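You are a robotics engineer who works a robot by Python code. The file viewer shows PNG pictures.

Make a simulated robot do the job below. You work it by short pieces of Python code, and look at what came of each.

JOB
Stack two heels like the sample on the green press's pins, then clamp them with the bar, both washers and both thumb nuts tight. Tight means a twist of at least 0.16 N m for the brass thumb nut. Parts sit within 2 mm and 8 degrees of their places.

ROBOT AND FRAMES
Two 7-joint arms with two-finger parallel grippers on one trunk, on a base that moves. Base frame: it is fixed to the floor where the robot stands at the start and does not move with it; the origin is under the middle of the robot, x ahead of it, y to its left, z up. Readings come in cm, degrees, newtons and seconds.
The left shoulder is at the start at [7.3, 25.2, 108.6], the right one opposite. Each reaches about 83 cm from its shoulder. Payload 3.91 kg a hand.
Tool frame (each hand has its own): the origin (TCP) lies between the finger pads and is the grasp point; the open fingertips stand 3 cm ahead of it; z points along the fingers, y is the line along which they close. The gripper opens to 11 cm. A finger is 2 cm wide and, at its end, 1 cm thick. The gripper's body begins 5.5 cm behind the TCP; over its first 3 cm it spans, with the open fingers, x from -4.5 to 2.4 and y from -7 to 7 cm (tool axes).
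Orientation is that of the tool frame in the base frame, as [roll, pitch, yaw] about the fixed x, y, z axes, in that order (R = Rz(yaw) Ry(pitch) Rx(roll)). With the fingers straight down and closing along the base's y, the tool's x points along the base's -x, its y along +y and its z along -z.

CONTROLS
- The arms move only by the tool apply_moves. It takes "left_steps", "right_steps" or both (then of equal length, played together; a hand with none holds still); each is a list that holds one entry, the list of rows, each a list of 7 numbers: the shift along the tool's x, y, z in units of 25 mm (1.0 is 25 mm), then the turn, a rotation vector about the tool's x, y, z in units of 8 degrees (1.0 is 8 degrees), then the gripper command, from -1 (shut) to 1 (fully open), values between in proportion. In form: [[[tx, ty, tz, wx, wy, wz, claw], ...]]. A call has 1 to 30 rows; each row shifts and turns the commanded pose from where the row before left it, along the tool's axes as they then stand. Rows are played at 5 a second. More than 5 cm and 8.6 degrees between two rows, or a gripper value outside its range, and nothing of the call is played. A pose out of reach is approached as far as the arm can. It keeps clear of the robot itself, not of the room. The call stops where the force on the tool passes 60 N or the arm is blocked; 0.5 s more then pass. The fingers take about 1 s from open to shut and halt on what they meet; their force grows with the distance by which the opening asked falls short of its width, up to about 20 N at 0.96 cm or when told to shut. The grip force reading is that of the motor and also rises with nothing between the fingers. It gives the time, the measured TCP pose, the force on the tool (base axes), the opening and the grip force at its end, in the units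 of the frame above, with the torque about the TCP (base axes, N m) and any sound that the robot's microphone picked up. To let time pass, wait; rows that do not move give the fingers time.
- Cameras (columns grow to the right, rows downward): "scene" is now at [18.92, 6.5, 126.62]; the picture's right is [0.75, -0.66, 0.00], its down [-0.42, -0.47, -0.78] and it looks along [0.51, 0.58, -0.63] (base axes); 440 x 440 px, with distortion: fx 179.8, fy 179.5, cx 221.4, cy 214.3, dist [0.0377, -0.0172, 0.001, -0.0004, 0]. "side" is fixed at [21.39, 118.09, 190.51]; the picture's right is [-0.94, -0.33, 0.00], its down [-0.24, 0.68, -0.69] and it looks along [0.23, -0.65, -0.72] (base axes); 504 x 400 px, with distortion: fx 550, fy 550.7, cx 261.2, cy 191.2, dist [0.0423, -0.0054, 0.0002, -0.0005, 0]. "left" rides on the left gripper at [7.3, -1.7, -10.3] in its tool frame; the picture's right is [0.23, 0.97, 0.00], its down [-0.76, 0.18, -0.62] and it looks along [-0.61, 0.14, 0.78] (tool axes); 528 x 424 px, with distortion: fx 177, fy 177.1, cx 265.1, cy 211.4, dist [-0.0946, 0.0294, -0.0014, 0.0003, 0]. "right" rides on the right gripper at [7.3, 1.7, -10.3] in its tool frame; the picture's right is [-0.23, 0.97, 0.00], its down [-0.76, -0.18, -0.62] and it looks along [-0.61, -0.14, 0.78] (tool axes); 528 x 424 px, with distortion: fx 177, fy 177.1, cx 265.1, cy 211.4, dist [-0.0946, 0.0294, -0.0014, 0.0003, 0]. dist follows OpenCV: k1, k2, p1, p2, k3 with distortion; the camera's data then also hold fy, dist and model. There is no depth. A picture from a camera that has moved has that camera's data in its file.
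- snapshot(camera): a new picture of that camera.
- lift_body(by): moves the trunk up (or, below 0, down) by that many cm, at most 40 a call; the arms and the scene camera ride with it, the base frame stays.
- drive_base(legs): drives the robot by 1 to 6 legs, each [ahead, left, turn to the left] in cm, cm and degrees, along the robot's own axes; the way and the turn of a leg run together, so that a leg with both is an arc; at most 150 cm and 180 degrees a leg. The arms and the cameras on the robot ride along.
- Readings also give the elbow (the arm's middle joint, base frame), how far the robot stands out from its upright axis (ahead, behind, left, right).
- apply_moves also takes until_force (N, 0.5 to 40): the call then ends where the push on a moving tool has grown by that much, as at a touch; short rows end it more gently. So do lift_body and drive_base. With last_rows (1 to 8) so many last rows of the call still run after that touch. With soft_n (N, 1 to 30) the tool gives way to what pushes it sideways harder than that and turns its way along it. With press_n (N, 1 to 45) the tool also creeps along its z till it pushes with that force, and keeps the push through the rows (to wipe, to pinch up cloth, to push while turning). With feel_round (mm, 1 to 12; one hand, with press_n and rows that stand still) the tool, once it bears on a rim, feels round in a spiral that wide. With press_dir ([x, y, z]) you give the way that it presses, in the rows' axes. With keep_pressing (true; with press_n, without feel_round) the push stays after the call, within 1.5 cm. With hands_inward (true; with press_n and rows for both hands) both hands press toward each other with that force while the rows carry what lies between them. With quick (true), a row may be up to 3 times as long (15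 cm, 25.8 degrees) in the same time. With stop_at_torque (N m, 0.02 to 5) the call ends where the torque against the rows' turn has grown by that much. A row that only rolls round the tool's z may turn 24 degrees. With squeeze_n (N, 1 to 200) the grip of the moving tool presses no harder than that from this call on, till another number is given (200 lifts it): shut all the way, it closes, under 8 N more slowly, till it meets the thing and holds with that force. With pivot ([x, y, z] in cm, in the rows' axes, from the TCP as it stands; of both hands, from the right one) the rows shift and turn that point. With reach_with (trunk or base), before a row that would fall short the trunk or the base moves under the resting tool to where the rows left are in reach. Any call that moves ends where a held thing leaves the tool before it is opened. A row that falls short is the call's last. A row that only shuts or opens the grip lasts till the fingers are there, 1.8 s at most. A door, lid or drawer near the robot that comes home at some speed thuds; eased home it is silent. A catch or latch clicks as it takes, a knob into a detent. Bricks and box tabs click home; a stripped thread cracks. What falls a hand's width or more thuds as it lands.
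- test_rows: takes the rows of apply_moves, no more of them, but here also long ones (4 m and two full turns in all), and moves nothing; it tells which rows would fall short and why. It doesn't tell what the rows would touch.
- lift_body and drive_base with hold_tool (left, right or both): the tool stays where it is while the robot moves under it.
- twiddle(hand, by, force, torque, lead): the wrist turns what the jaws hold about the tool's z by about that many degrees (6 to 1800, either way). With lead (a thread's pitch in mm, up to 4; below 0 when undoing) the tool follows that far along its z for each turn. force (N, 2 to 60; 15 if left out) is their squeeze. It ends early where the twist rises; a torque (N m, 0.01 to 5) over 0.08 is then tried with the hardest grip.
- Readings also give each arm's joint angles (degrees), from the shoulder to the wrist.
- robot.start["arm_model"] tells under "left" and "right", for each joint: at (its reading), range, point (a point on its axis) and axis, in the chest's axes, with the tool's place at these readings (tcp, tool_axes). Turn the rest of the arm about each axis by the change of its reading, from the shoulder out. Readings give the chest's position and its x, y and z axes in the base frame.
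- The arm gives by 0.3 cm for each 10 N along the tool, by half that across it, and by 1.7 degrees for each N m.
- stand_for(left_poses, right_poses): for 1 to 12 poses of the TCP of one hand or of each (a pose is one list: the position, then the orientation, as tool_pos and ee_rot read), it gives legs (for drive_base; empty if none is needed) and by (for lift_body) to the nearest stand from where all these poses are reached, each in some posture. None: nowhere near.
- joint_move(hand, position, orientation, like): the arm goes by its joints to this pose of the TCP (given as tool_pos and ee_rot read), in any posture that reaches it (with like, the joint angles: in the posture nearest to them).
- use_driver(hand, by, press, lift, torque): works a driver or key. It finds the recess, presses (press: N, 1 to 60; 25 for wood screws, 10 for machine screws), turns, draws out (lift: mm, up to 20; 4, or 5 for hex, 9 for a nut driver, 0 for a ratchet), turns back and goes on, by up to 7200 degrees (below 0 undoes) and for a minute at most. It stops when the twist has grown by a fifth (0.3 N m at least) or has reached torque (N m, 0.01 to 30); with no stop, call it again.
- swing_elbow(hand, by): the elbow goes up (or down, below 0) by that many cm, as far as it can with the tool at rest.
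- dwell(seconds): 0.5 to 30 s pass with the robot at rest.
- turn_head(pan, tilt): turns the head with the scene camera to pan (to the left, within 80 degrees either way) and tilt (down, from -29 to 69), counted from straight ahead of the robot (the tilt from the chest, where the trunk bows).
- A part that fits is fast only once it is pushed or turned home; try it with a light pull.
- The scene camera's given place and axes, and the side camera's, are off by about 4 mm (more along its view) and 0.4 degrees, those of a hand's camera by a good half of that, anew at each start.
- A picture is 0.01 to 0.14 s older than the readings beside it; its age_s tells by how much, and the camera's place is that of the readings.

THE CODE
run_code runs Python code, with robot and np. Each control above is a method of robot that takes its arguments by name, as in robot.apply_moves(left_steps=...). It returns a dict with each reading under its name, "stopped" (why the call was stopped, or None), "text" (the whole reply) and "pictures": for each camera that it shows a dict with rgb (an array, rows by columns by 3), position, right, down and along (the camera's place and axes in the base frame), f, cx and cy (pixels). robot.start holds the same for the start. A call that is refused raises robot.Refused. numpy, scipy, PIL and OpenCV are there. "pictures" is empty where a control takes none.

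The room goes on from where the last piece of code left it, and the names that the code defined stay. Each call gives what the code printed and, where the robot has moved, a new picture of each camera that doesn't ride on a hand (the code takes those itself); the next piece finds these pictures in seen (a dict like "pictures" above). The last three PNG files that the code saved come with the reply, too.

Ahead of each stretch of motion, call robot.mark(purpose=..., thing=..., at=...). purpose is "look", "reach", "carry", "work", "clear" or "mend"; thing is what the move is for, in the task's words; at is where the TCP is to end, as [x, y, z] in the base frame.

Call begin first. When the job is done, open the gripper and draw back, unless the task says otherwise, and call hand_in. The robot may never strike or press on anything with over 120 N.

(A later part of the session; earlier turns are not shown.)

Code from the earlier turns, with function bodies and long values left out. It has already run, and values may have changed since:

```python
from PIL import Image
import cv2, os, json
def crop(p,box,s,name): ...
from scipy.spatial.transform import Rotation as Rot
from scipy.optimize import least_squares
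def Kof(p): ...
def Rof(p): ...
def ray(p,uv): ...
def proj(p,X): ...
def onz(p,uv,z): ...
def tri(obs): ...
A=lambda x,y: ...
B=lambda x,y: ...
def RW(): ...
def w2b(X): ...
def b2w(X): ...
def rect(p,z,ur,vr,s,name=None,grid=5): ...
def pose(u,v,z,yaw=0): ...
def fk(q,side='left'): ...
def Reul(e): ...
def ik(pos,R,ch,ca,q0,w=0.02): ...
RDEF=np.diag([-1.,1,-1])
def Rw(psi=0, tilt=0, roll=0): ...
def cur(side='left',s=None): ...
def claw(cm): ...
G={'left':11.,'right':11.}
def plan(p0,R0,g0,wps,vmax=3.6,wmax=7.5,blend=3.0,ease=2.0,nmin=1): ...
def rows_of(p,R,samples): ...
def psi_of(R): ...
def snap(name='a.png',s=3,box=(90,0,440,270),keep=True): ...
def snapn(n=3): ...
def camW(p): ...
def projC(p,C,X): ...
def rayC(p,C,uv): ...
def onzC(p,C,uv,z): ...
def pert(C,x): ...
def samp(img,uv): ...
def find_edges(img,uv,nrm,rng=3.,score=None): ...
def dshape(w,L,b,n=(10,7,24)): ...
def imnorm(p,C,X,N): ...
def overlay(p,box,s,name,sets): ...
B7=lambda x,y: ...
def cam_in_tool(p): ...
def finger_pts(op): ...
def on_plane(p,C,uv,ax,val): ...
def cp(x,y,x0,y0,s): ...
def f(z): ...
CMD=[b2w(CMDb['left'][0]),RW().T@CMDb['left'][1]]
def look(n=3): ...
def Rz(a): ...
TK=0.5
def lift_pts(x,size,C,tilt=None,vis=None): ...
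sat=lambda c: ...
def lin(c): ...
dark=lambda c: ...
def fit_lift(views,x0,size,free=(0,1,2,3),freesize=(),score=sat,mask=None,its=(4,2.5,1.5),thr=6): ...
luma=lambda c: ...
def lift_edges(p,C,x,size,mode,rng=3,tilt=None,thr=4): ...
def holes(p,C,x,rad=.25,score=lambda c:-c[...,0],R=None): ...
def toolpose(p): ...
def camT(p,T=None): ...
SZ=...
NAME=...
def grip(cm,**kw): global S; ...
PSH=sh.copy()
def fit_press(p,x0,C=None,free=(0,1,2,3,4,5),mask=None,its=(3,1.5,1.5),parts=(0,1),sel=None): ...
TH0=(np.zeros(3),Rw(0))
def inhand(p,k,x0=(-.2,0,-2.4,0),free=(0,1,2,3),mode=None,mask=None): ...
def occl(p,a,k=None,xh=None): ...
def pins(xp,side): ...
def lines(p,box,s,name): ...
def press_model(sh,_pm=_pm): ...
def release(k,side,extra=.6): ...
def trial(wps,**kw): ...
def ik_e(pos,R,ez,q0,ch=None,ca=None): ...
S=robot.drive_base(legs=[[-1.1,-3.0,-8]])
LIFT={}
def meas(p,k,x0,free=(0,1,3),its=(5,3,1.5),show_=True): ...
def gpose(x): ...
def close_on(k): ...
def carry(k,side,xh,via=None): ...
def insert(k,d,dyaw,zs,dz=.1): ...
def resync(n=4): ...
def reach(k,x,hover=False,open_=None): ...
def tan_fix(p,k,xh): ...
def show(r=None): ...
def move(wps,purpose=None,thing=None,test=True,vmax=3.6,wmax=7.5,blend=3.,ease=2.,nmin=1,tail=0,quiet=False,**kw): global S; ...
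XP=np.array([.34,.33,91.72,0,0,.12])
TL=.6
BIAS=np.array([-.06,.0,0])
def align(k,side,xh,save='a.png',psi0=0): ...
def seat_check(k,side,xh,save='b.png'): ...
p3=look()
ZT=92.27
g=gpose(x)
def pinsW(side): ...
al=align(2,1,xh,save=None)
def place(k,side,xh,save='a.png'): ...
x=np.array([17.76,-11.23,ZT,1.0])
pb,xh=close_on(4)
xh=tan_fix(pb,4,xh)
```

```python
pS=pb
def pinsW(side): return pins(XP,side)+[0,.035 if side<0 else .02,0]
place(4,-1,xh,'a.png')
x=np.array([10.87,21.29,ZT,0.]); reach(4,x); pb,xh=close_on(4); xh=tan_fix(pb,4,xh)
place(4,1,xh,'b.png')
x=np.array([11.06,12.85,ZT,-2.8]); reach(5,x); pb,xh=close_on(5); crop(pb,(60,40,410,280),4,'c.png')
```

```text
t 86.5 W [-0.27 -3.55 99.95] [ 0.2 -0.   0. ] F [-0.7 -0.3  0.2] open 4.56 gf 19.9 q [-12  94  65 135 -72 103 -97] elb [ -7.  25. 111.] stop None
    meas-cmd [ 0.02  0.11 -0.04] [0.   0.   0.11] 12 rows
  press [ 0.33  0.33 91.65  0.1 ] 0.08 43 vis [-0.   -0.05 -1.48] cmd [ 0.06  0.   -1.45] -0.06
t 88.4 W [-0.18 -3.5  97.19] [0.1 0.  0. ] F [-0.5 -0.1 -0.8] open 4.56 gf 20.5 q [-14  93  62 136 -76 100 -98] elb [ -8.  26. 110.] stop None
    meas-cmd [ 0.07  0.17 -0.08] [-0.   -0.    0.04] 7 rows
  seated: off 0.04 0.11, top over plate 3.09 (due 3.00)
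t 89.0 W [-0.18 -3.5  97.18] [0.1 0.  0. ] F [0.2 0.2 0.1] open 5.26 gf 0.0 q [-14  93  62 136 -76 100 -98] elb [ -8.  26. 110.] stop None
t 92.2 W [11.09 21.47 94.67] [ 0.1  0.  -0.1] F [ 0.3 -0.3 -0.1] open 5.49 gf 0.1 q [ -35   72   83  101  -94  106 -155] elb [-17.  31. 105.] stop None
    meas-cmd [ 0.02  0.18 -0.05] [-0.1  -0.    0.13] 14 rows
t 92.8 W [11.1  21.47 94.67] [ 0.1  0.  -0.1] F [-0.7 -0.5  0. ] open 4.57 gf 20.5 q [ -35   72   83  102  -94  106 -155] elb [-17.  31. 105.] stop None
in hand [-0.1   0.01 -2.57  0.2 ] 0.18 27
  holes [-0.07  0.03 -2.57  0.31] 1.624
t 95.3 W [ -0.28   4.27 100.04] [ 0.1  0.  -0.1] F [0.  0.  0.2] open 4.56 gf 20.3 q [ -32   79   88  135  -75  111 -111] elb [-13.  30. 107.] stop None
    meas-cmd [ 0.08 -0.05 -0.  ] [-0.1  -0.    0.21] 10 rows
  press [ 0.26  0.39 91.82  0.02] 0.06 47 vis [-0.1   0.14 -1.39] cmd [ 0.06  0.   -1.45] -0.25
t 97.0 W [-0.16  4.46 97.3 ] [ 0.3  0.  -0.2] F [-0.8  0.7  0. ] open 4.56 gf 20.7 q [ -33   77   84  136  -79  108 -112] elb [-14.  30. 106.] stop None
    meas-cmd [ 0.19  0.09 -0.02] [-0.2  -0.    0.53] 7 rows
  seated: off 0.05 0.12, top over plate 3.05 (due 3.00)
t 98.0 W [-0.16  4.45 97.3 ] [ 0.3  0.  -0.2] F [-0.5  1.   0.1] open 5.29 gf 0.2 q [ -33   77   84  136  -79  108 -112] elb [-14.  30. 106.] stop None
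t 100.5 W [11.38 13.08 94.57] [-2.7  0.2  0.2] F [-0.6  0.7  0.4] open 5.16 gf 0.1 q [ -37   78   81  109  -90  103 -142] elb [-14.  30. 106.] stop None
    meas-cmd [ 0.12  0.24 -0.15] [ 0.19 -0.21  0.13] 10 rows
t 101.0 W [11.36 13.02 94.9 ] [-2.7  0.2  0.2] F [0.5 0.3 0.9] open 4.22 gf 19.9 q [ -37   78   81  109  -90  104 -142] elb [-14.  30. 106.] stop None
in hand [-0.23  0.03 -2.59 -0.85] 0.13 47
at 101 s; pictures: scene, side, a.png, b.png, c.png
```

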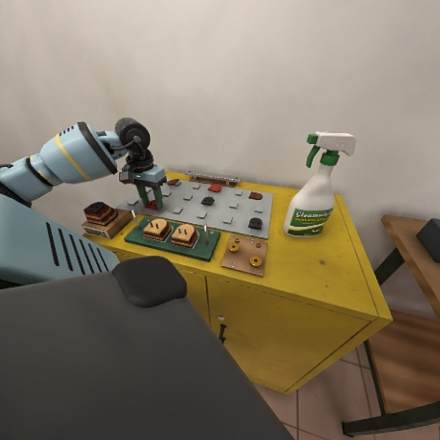

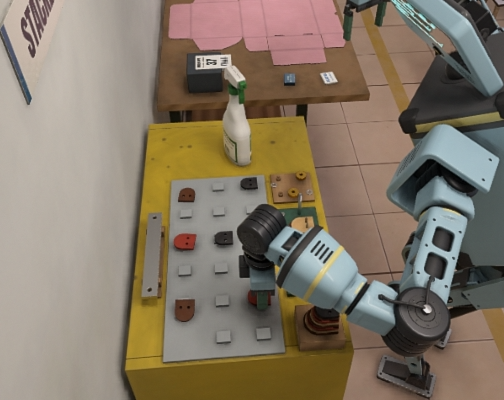

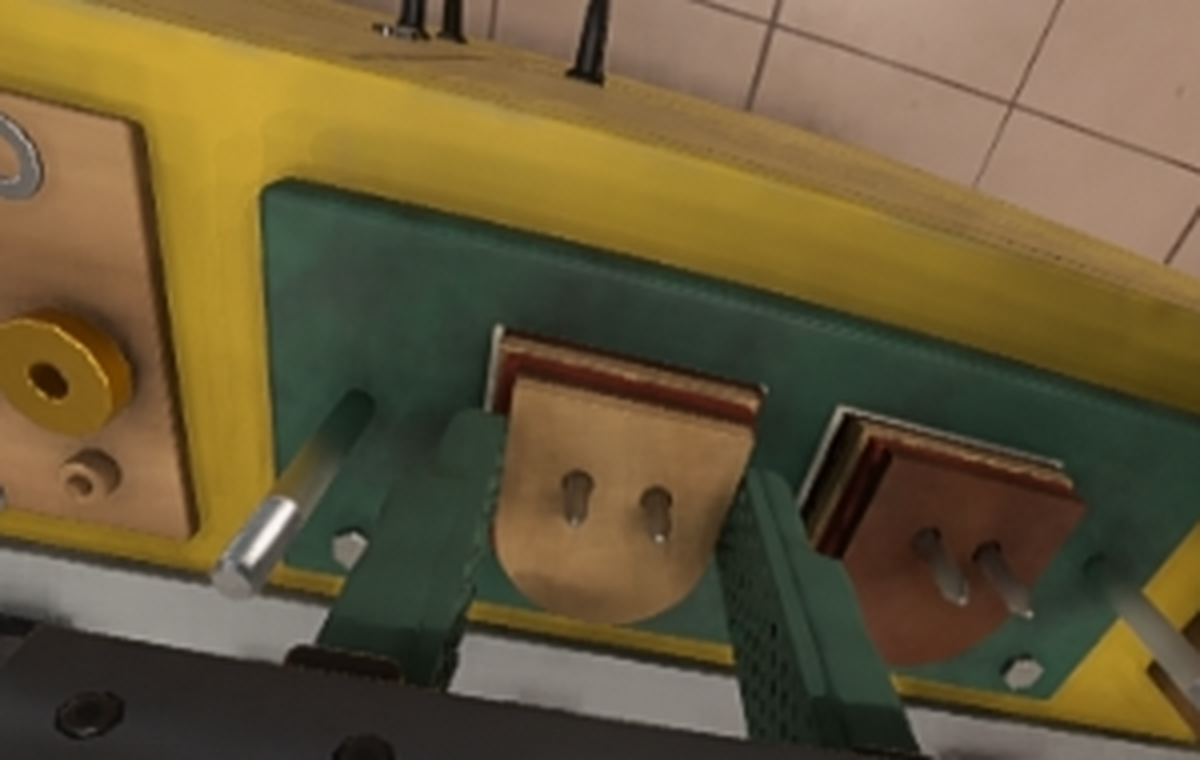

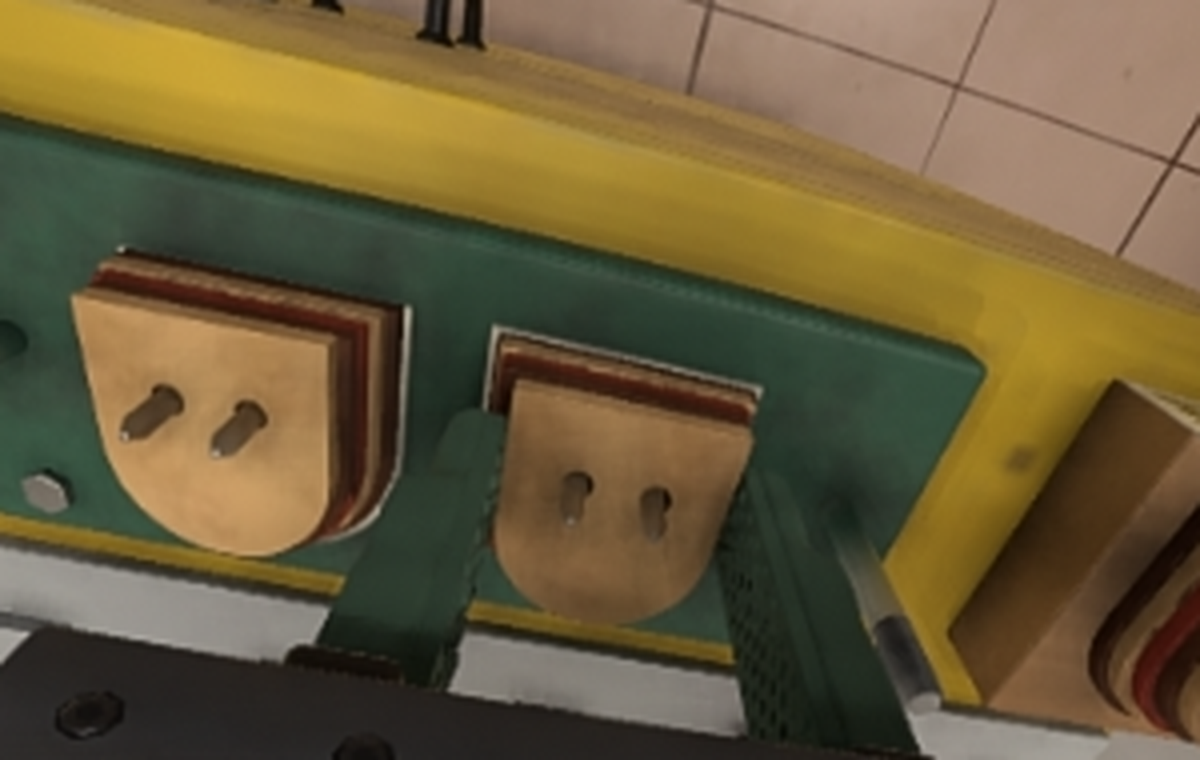

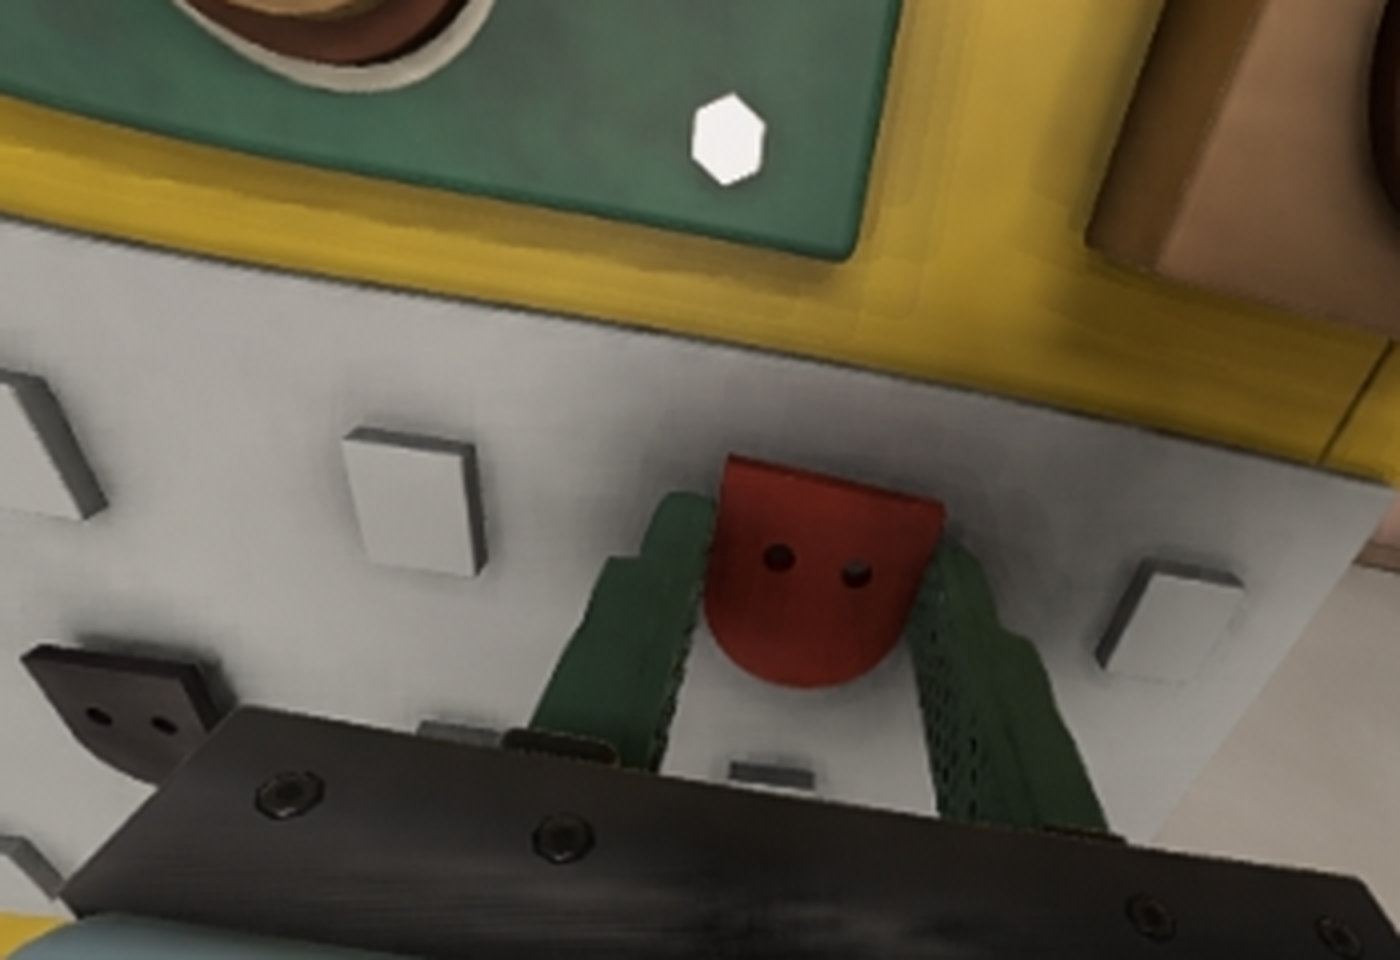

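```python
BIAS=np.array([.03,.1,0])
place(5,1,xh,'a.png')
x=LIFT['5b']-[0,.18,0,0]; reach(5,x); pb,xh=close_on(5); pR=pb; crop(pb,(0,40,528,300),3,'c.png')
place(5,-1,xh,'b.png')
```

```text
t 103.1 W [ -0.2    4.46 100.24] [ 0.8 -0.2 -0. ] F [ 0.2  0.7 -0.4] open 4.25 gf 19.7 q [ -33   80   91  134  -74  112 -110] elb [-13.  30. 107.] stop None
    meas-cmd [-0.01  0.13  0.18] [-0.    0.2  -0.14] 8 rows
  press [ 0.31  0.31 91.79  0.15] 0.06 48 vis [-0.01 -0.12 -1.47] cmd [-0.03 -0.1  -1.45] 0.13
t 104.6 W [-0.13  4.46 97.93] [ 1.2 -0.1 -0.2] F [ 0.2 -0.8 -0.3] open 4.25 gf 20.1 q [ -35   78   88  136  -78  108 -111] elb [-14.  30. 107.] stop None
    meas-cmd [ 0.08  0.24 -0.01] [-0.2   0.1   0.19] 6 rows
  seated: off 0.01 0.01, top over plate 3.62 (due 3.60)
t 105.2 W [-0.14  4.46 97.93] [ 1.2 -0.1 -0.2] F [-0.3 -0.9 -0.2] open 4.97 gf 0.1 q [ -35   78   88  136  -78  108 -111] elb [-14.  30. 107.] stop None
t 108.5 W [27.32 -3.25 94.8 ] [-8.1 -0.1  0. ] F [-0.5  0.1 -0.4] open 5.15 gf 0.0 q [ -47  118   81   69  -85   93 -148] elb [  2.  14. 112.] stop None
    meas-cmd [0.06 0.1  0.08] [0.01 0.1  0.3 ] 14 rows
t 109.0 W [27.32 -3.21 94.81] [-8.1 -0.1  0. ] F [0.5 0.2 0.8] open 4.26 gf 20.4 q [ -47  118   81   69  -85   93 -148] elb [  2.  14. 112.] stop None
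in hand [-0.23  0.   -2.62  0.58] 0.18 43
t 111.6 W [ -0.23  -3.48 100.16] [-0.3  0.1 -0.3] F [0.3 0.5 0.4] open 4.24 gf 20.2 q [-29  94  83 135 -72 104 -97] elb [ -7.  25. 111.] stop None
    meas-cmd [-0.06  0.16  0.07] [-0.3  -0.1   0.19] 11 rows
  press [ 0.39  0.33 91.64  0.14] 0.08 42 vis [ 0.1  -0.06 -1.65] cmd [-0.03 -0.1  -1.45] -0.11
t 113.1 W [ 0.02 -3.59 97.99] [-0.3 -0.1 -0.1] F [ 0.4 -0.7 -0.1] open 4.24 gf 19.9 q [-30  93  80 136 -75 102 -98] elb [ -7.  25. 110.] stop None
    meas-cmd [0.17 0.13 0.02] [-0.1   0.1   0.25] 6 rows
  seated: off 0.06 0.02, top over plate 3.74 (due 3.60)
t 113.7 W [ 0.02 -3.64 97.98] [-0.3 -0.1 -0.1] F [-0.5 -0.8  0. ] open 4.95 gf 0.0 q [-30  93  80 136 -75 102 -98] elb [ -7.  25. 110.] stop None
at 114 s; pictures: scene, side, a.png, c.png, b.png
```

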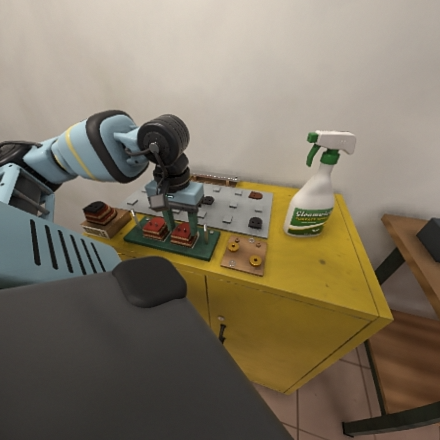

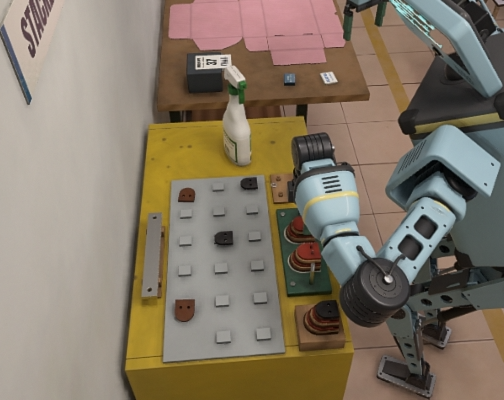

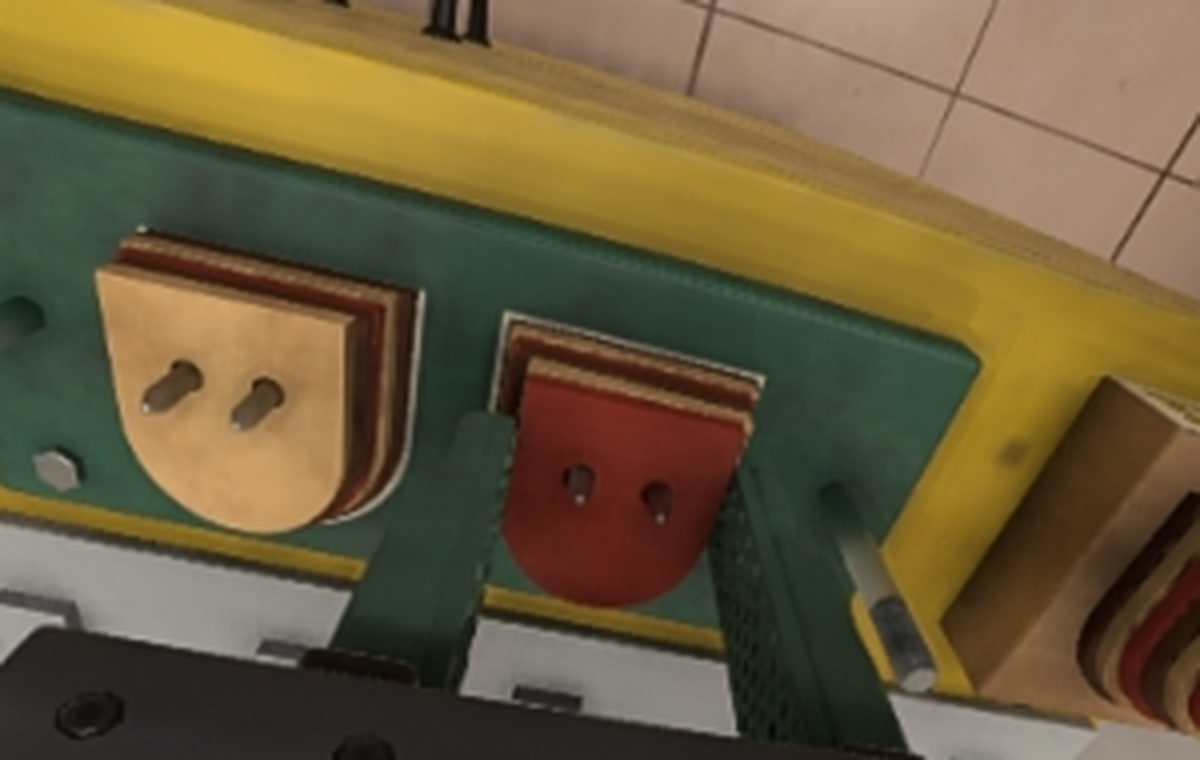

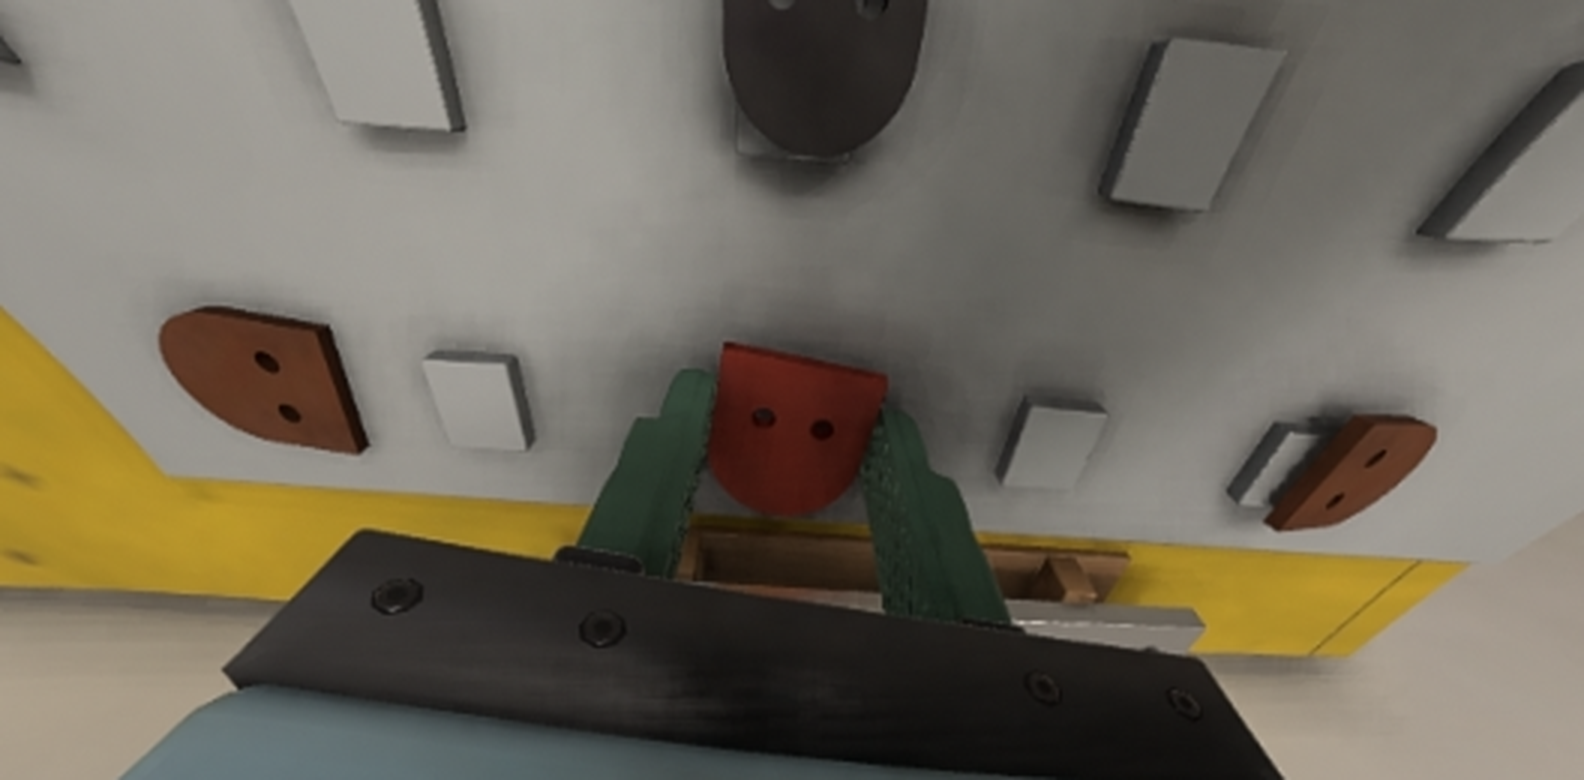

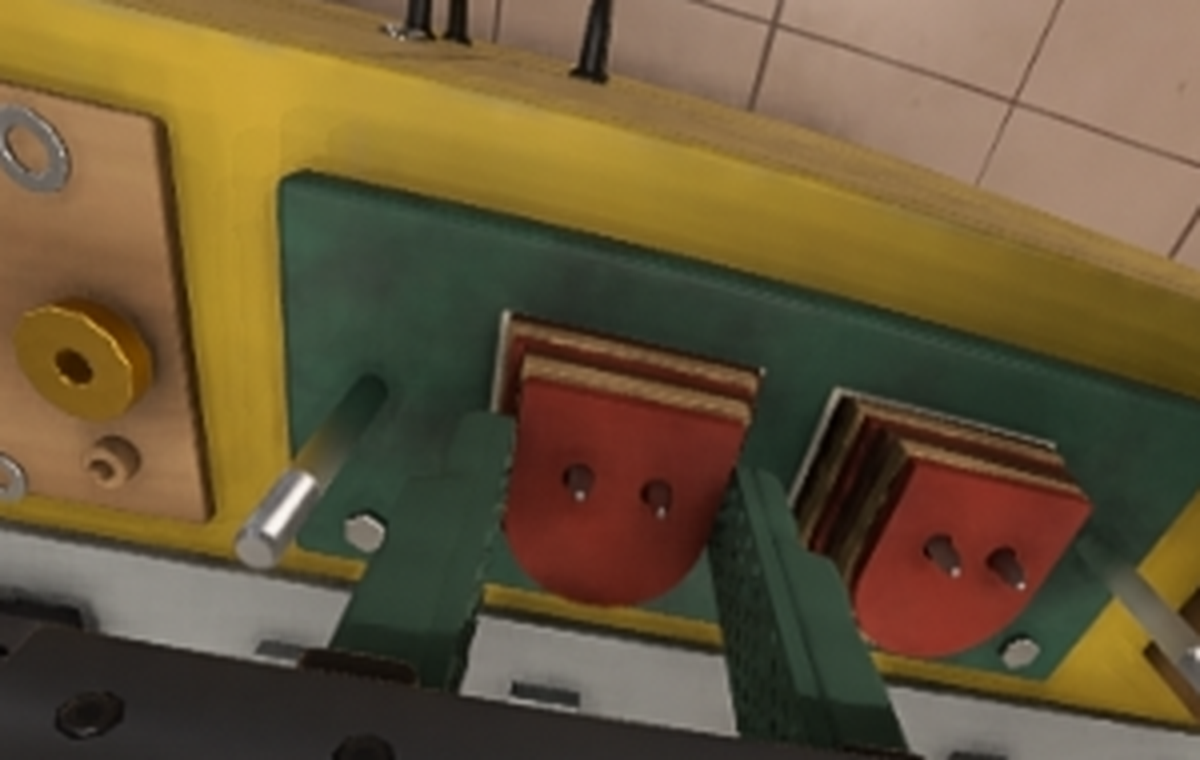

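```python
def Rl(x): return Rz(x[3])@Rot.from_rotvec(np.radians([x[4],x[5],0])).as_matrix()
def fit6(views,x0,k,free=(0,1,2,3,4,5),its=(6,4,2.5,1.5),mode='sil',tk=.55):
    global TK
    tk0=TK; TK=tk; x=np.array(x0,float); free=list(free)
    for rng in its:
        E=[]
        for p,C in views:
            e,n,ok,vis=lift_edges(p,C,x[:4],SZ[k],mode,rng,x[4:],4); E.append((e,n,ok&occl(p,e),vis))
        def f(z):
            x_=x.copy(); x_[free]=z
            return np.concatenate([((projC(p,C,lift_pts(x_[:4],SZ[k],C,x_[4:],vis)[0])-e)*n).sum(1)[ok] for (p,C),(e,n,ok,vis) in zip(views,E)])
        s=least_squares(f,x[free],loss='cauchy',f_scale=.4); x[free]=s.x
    pts=[projC(p,C,lift_pts(x[:4],SZ[k],C,x[4:])[0]) for p,C in views]; TK=tk0
    return x,np.median(abs(s.fun)),len(s.fun),pts
V=lambda p:(p,camT(p))
xr,m,n,pts=fit6([V(pS),V(pR)],[26.7,-18.4,91.45,-95,0,0],6); print('right',xr,m,n)
for q in (pS,pR): print(fit6([V(q)],np.r_[xr[:4],0,0],6,free=(0,1,2,3),its=(2,1.5))[:3])
im=Image.new('RGB',(1600,1000))
def tile(p,pts,pos):
    c=pts.mean(0).round().astype(int); overlay(p,(c[0]-50,c[1]-31,c[0]+50,c[1]+31),8,'t.png',[(pts,(0,255,0))]); im.paste(Image.open('t.png'),pos); os.remove('t.png')
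tile(pS,pts[0],(0,0)); tile(pR,pts[1],(800,0))
xl,m,n,pts=fit6([V(p3),V(pR)],[27.0,14.7,92.1,90,0,14],6); print('left',xl,m,n)
for q in (p3,pR): print(fit6([V(q)],xl,6,its=(2,1.5))[:3])
tile(p3,pts[0],(0,500)); tile(pR,pts[1],(800,500)); im.save('a.png')
# tray and pedestal heights
for nm,a,b in (('ped 3a',None,None),): pass
```

```text
right [ 27.46 -18.01  91.63 -95.18  -3.19  -0.01] 0.24873586417886712 81
(array([ 27.65, -18.21,  91.24, -96.04,   0.  ,   0.  ]), np.float64(0.0554046297482033), 33)
(array([ 27.52, -18.35,  91.35, -96.66,   0.  ,   0.  ]), np.float64(0.1754488704018265), 48)
left [27.48 14.23 92.04 89.58  0.38 11.13] 0.20268449599699723 85
(array([27.33, 13.87, 92.5 , 89.35,  3.02, 11.72]), np.float64(0.10054851613985652), 37)
(array([27.33, 13.86, 92.32, 88.94,  1.44, 11.95]), np.float64(0.17307696855028598), 47)
at 114 s; pictures: a.png
```

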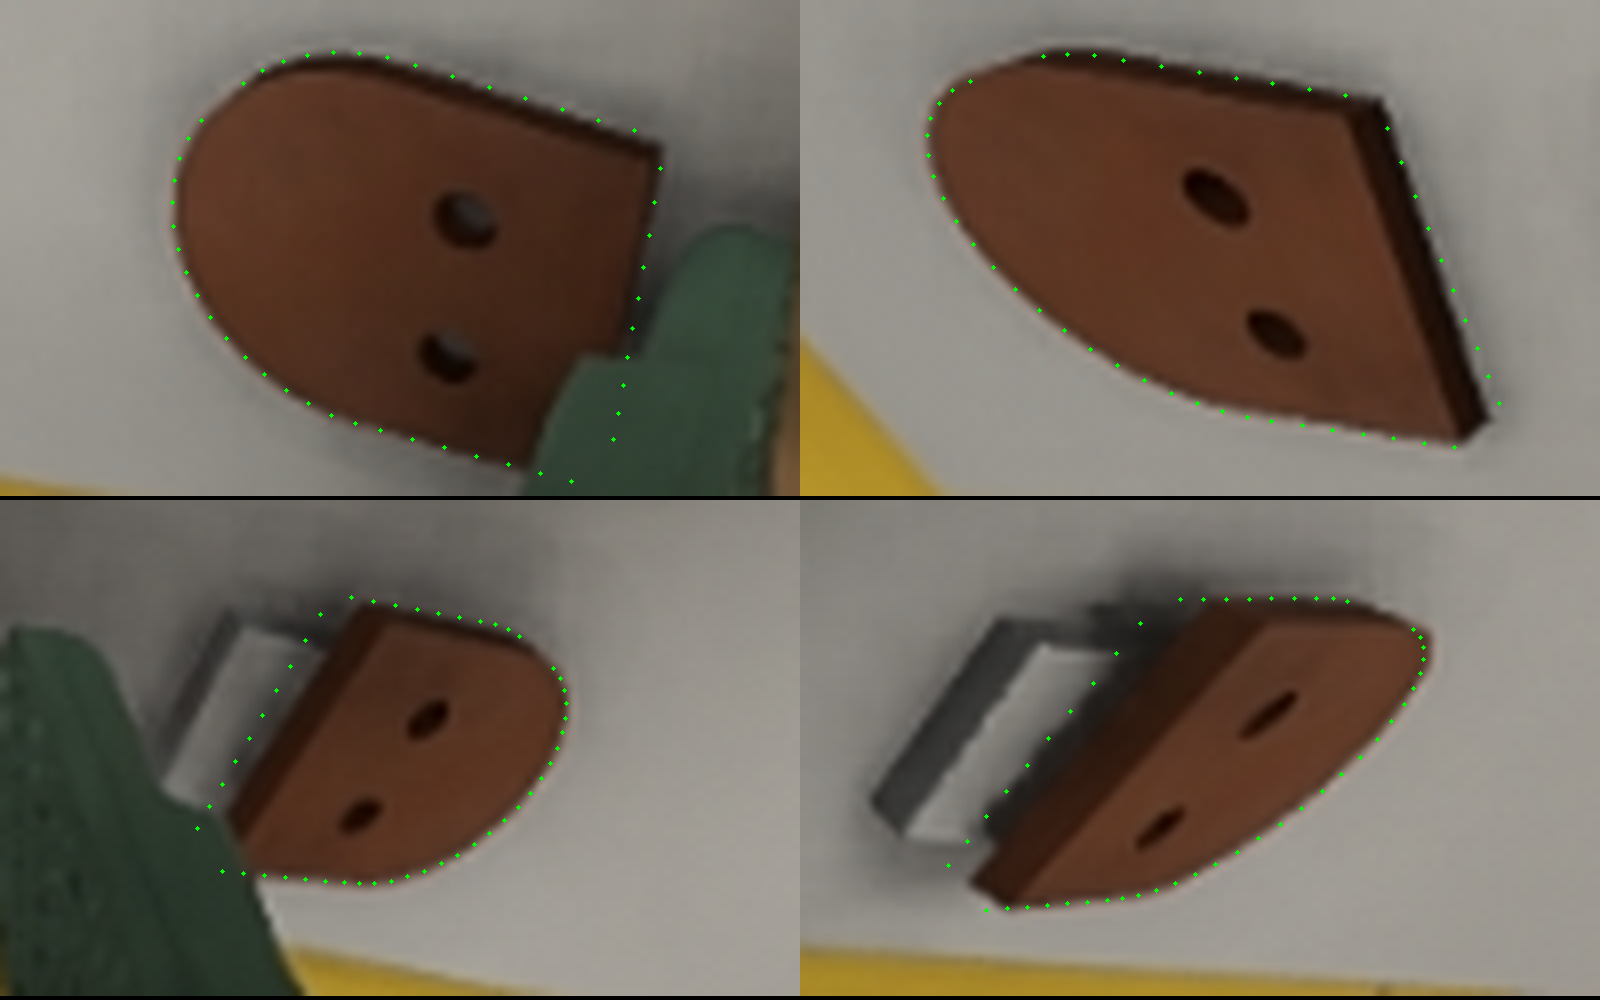

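```python
xr=np.array([27.55,-18.2,91.45,-96.]); k=6; Lk=SZ[6][1]
gr=xr[:3]+Rz(xr[3])@[Lk/2-1.7,0,0]; g0=CMD[0].copy(); o=Lk+1.0
wps=[([g0[0],g0[1],101],CMD[1],G['left']),([5,-4.6,101.2],Rw(0),o),(np.r_[gr[:2]-BIAS[:2],98.8],Rw(-6),o),(np.r_[gr[:2]-BIAS[:2],96.5],Rw(-6),o)]
print(trial(wps+[(np.r_[gr[:2],93.8],Rw(-6),o)],blend=2.2,vmax=3.2))
move(wps,'reach',NAME[6],blend=2.2,vmax=3.2,ease=2.5)
p4=look(); x,m,n,pts=fit6([V(p4)],np.r_[xr,0,0],6,free=(0,1,2,3)); print(x,m,n)
print(holes(p4,camT(p4),x[:4],rad=.3))
overlay(p4,(130,60,400,260),5,'a.png',[(pts[0],(0,255,0))])
```

```text
(15, 'every row is in reach')
t 117.0 W [ 27.58 -18.64  96.44] [-5.8  0.2 -0.2] F [-0.  -0.3  0.2] open 5.61 gf 0.0 q [ -48  140   82   56  -82   94 -138] elb [  5.   2. 113.] stop None
    meas-cmd [ 0.12  0.27 -0.06] [-0.22 -0.18  0.23] 14 rows
[ 27.49 -18.14  91.32 -96.36   0.     0.  ] 0.11323725336671506 48
[[ 28.28 -18.24  91.32   0.31]
 [ 26.68 -18.05  91.32   0.32]]
at 117 s; pictures: scene, side, a.png
```

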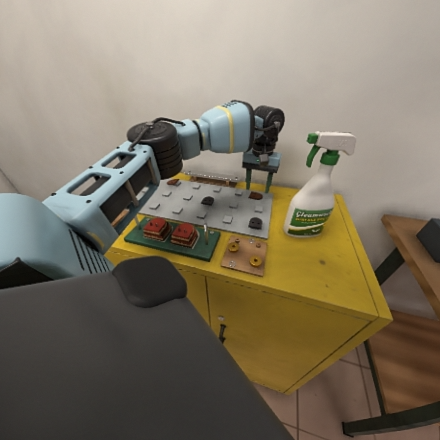

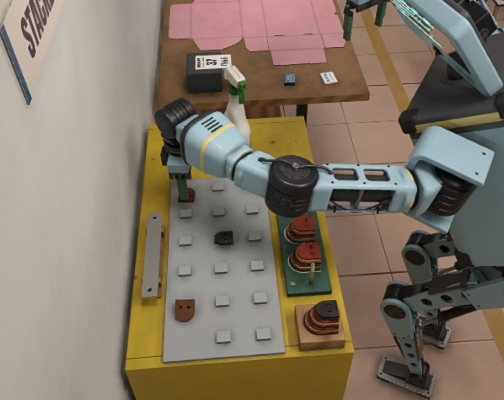

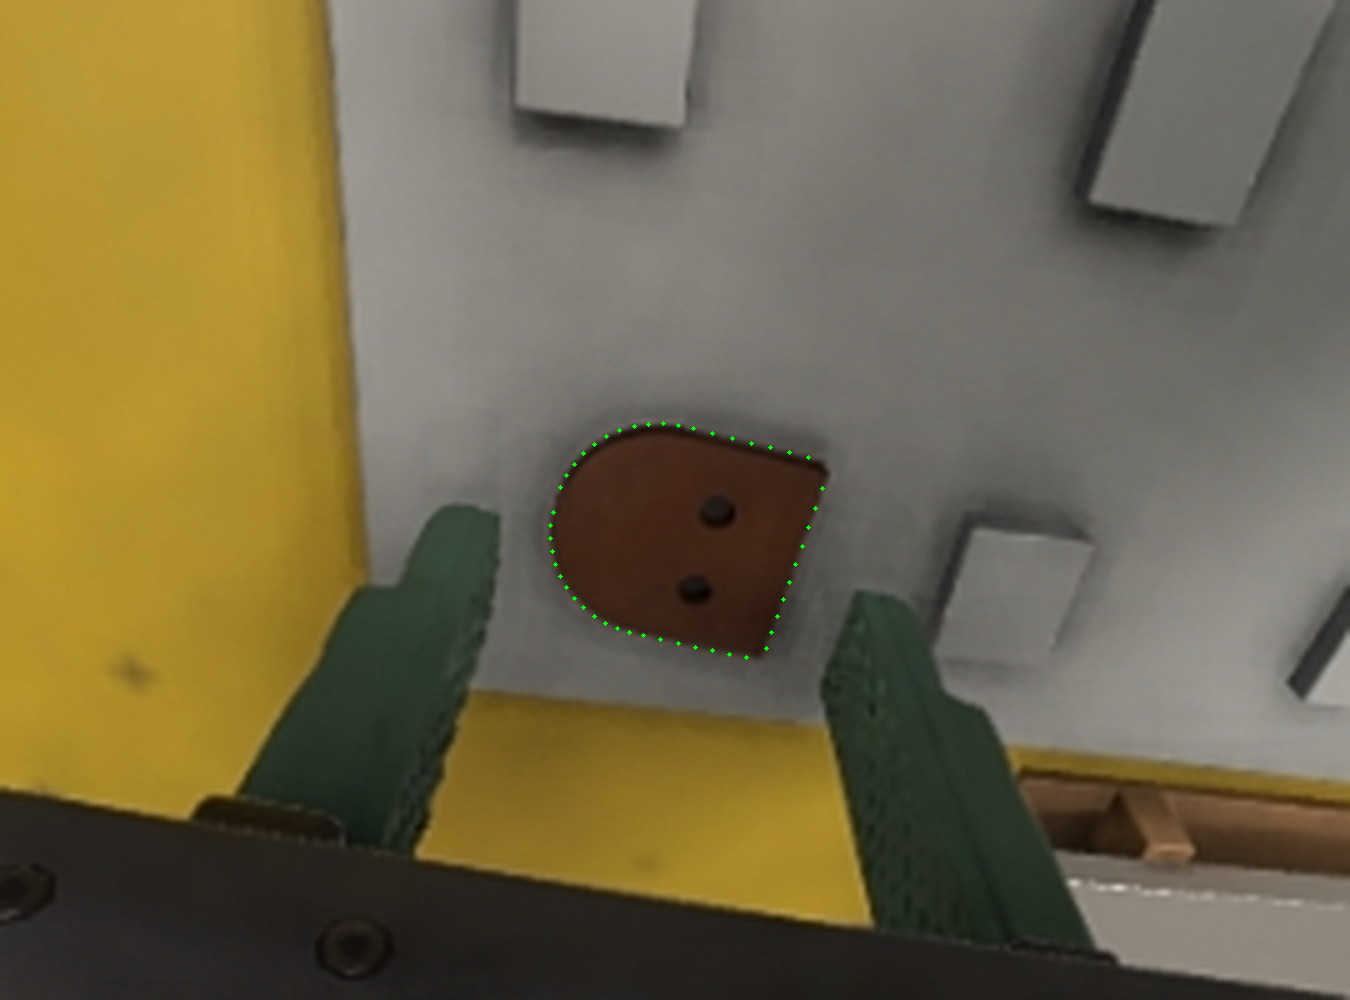

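```python
T=toolpose(p4); gr=x[:3]+Rz(x[3])@[Lk/2-1.7,0,0]; d=gr-T[0]; tg=np.r_[CMD[0][:2]+d[:2],93.9]; print(d)
move([(tg+[0,0,1.5],Rw(-6.5),o),(tg,Rw(-6.5),o)],'reach',NAME[6],vmax=.5,ease=1,blend=.5,until_force=5)
robot.mark(purpose='reach',thing=NAME[6],at=[float(v) for v in np.round(w2b(CMD[0]),1)]); grip(Lk-1.4)
assert abs(S['left_opening']-Lk)<.4
pb=look(); xh,m,n,e=inhand(pb,6,(0,.6,-2.55,-90)); print(xh,m,n); h=holes(pb,camT(pb,TH0),xh,rad=.3); print(h)
overlay(pb,(130,60,400,260),4,'a.png',[(projC(pb,camT(pb,TH0),lift_pts(xh,SZ[6],camT(pb,TH0))[0]),(0,255,0))])
Rn=Rw(XP[5]-xh[3]); tgt=pinsW(-1)-Rn@RDEF.T@xh[:3]-BIAS; tgt[2]=XP[2]+4.55+.6+.6-xh[2]; g=CMD[0].copy()
move([([g[0],g[1],98],CMD[1],Lk-1.4),([6,-4.3,101.3],Rw(XP[5]-xh[3]-12),Lk-1.4),(tgt,Rn,Lk-1.4)],'carry',NAME[6],blend=2.5,wmax=8)
p=look(); xp,m,n,ep=fit_press(p,XP,mask=lambda p,a:occl(p,a,6,xh),parts=(1,),free=(0,1,2,5)); T=toolpose(p); hw=T[0]+T[1]@RDEF.T@xh[:3]
print(xp,m,n,'vis',pins(xp,-1)-hw,xp[5]-(psi_of(T[1])[0]+xh[3]))
C=camT(p); pp=np.array([[-.75,v,4.52] for v in (4.8,3.2,-3.2,-4.8)]+[[0,v,z] for v in(10,-10) for z in (0,6.9)])@Rz(xp[5]).T+xp[:3]
overlay(p,(100,0,440,260),4,'b.png',[(ep,(0,0,255)),(projC(p,C,pp),(255,0,0)),(projC(p,camT(p,TH0),lift_pts(xh,SZ[6],camT(p,TH0))[0][::2]),(0,255,0))])
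```

```text
[-0.09  0.06 -5.15]
t 118.7 W [ 27.45 -18.65  93.98] [-6.3  0.2 -0.2] F [ 0.8 -0.6 -0.6] open 5.61 gf 0.2 q [ -50  139   81   58  -82   90 -138] elb [  5.   3. 112.] stop None
    meas-cmd [0.09 0.18 0.08] [-0.22 -0.18  0.23] 7 rows
t 119.3 W [ 27.45 -18.65  93.97] [-6.3  0.2 -0.2] F [-0.4 -0.1 -0.4] open 4.44 gf 20.0 q [ -50  139   81   58  -82   90 -138] elb [  5.   3. 112.] stop None
[ -0.     0.62  -2.57 -90.19] 0.11204209244081188 48
[[ 0.86  0.63 -2.57  0.28]
 [-0.81  0.63 -2.57  0.31]]
t 122.9 W [  0.09  -3.54 100.19] [90.4  0.  -0.1] F [ 0.5  0.4 -0.7] open 4.44 gf 19.3 q [-28  94  81 134 -72 104  -8] elb [ -7.  25. 111.] stop None
    meas-cmd [-0.11  0.19  0.15] [-0.1  -0.    0.12] 16 rows
[ 0.44 -1.71 92.38  0.    0.   -0.02] 0.0678945082028942 22 vis [ 0.18 -2.09 -0.93] -0.17149786672297904
at 123 s; pictures: scene, side, a.png, b.png
```

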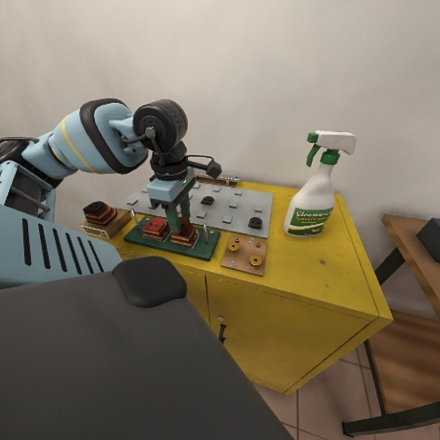

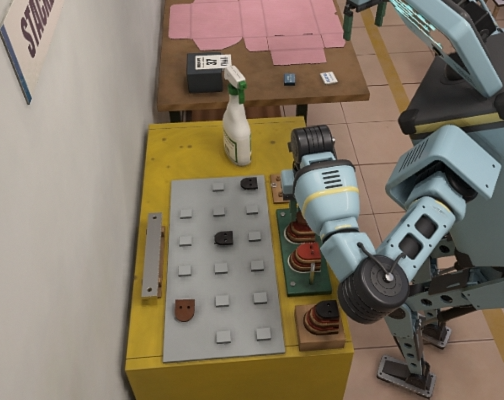

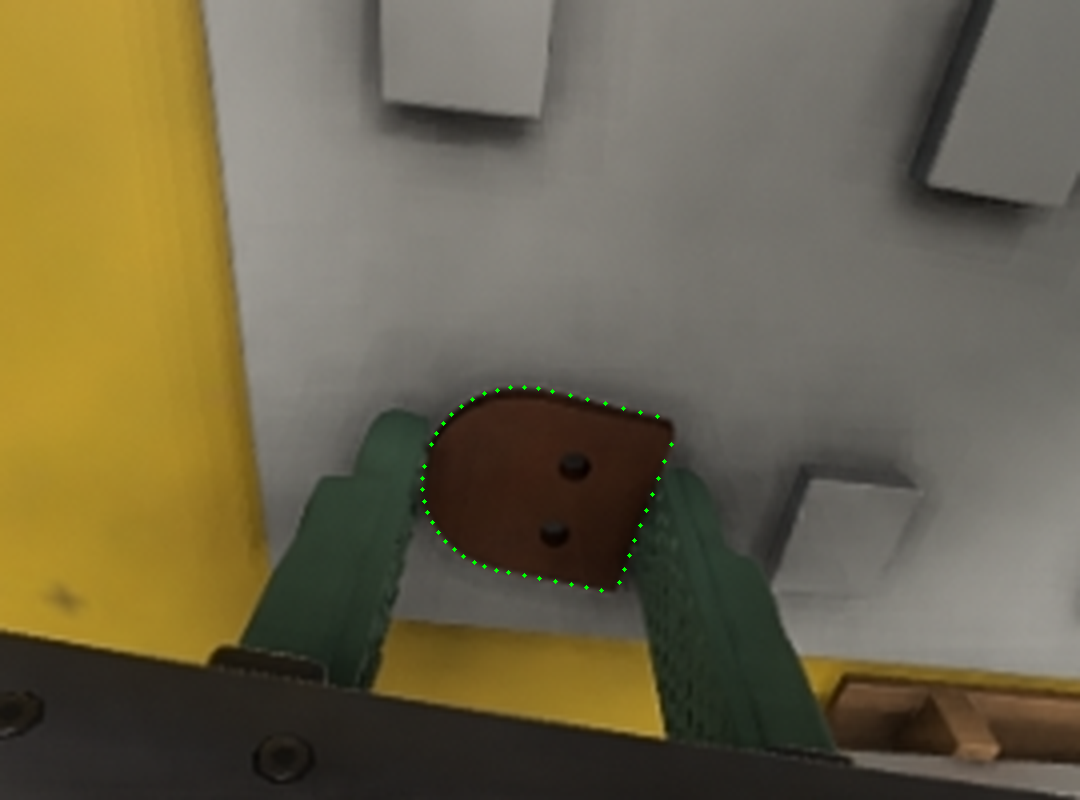

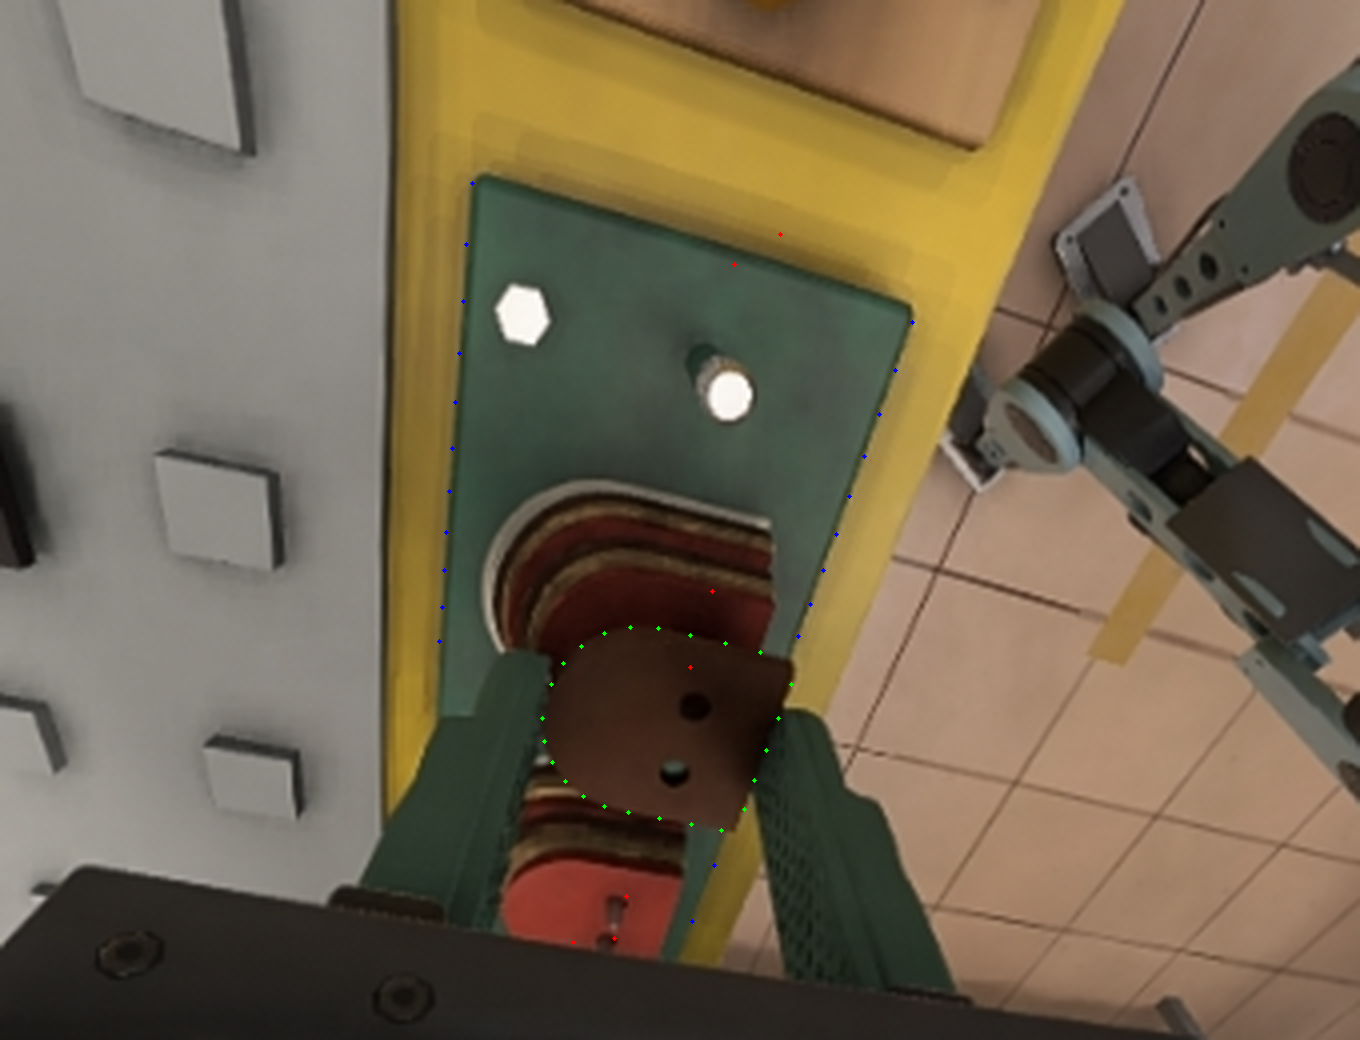

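```python
p5=p
selS=lambda X,K:(K==1)&(X[:,2]>-1)
xp,m,n,ep=fit_press(p,XP,mask=lambda p,a:occl(p,a,6,xh),parts=(1,),free=(0,1,5),its=(8,4,2,1.5),sel=selS); print(xp,m,n,'vis',pins(xp,-1)-hw)
def disc(p,C,x0,r0,score,free=(0,1,3),its=(4,2,1.5),n=24,thr=5,mask=None):
    a=np.linspace(0,2*np.pi,n,endpoint=False); N=np.c_[np.cos(a),np.sin(a),0*a]; h=np.r_[x0,r0].astype(float); free=list(free)
    for rng in its:
        uv,nn=imnorm(p,C,h[:3]+h[3]*N,N); e,st=find_edges(p['rgbf'],uv,nn,rng,score); ok=st>thr
        if mask is not None: ok&=mask(N,e)
        def f(z):
            h_=h.copy(); h_[free]=z; return ((projC(p,C,h_[:3]+h_[3]*N)-e)*nn).sum(1)[ok]
        s=least_squares(f,h[free],loss='cauchy',f_scale=.3); h[free]=s.x
    return h,np.median(abs(s.fun)),ok.sum(),e[ok]
st=onzC(p,C,cp(728,396,100,0,4),xp[2]+6.9)[0]; h,m_,n_,e_=disc(p,C,st,.3,luma); print('stud top',h,h[:3]-xp[:3],m_)
pp=np.array([[-.75,v,4.52] for v in (4.8,3.2,-3.2,-4.8)]+[[0,v,z] for v in(10,-10) for z in (0,6.9)])@Rz(xp[5]).T+xp[:3]
X,N,K=press_model(PSH)
overlay(p,(190,30,350,250),5,'b.png',[(projC(p,C,X@Rz(xp[5]).T+xp[:3]),(0,255,255)),(ep,(0,0,255)),(projC(p,C,pp),(255,0,0))])
```

```text
[ 0.58  0.03 91.72  0.    0.    0.08] 0.05650613673680059 21 vis [ 0.33 -0.35 -1.59]
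stud top [ 0.47 -9.84 98.62  0.3 ] [-0.11 -9.87  6.9 ] 0.04886846804128266
at 123 s; pictures: b.png
```

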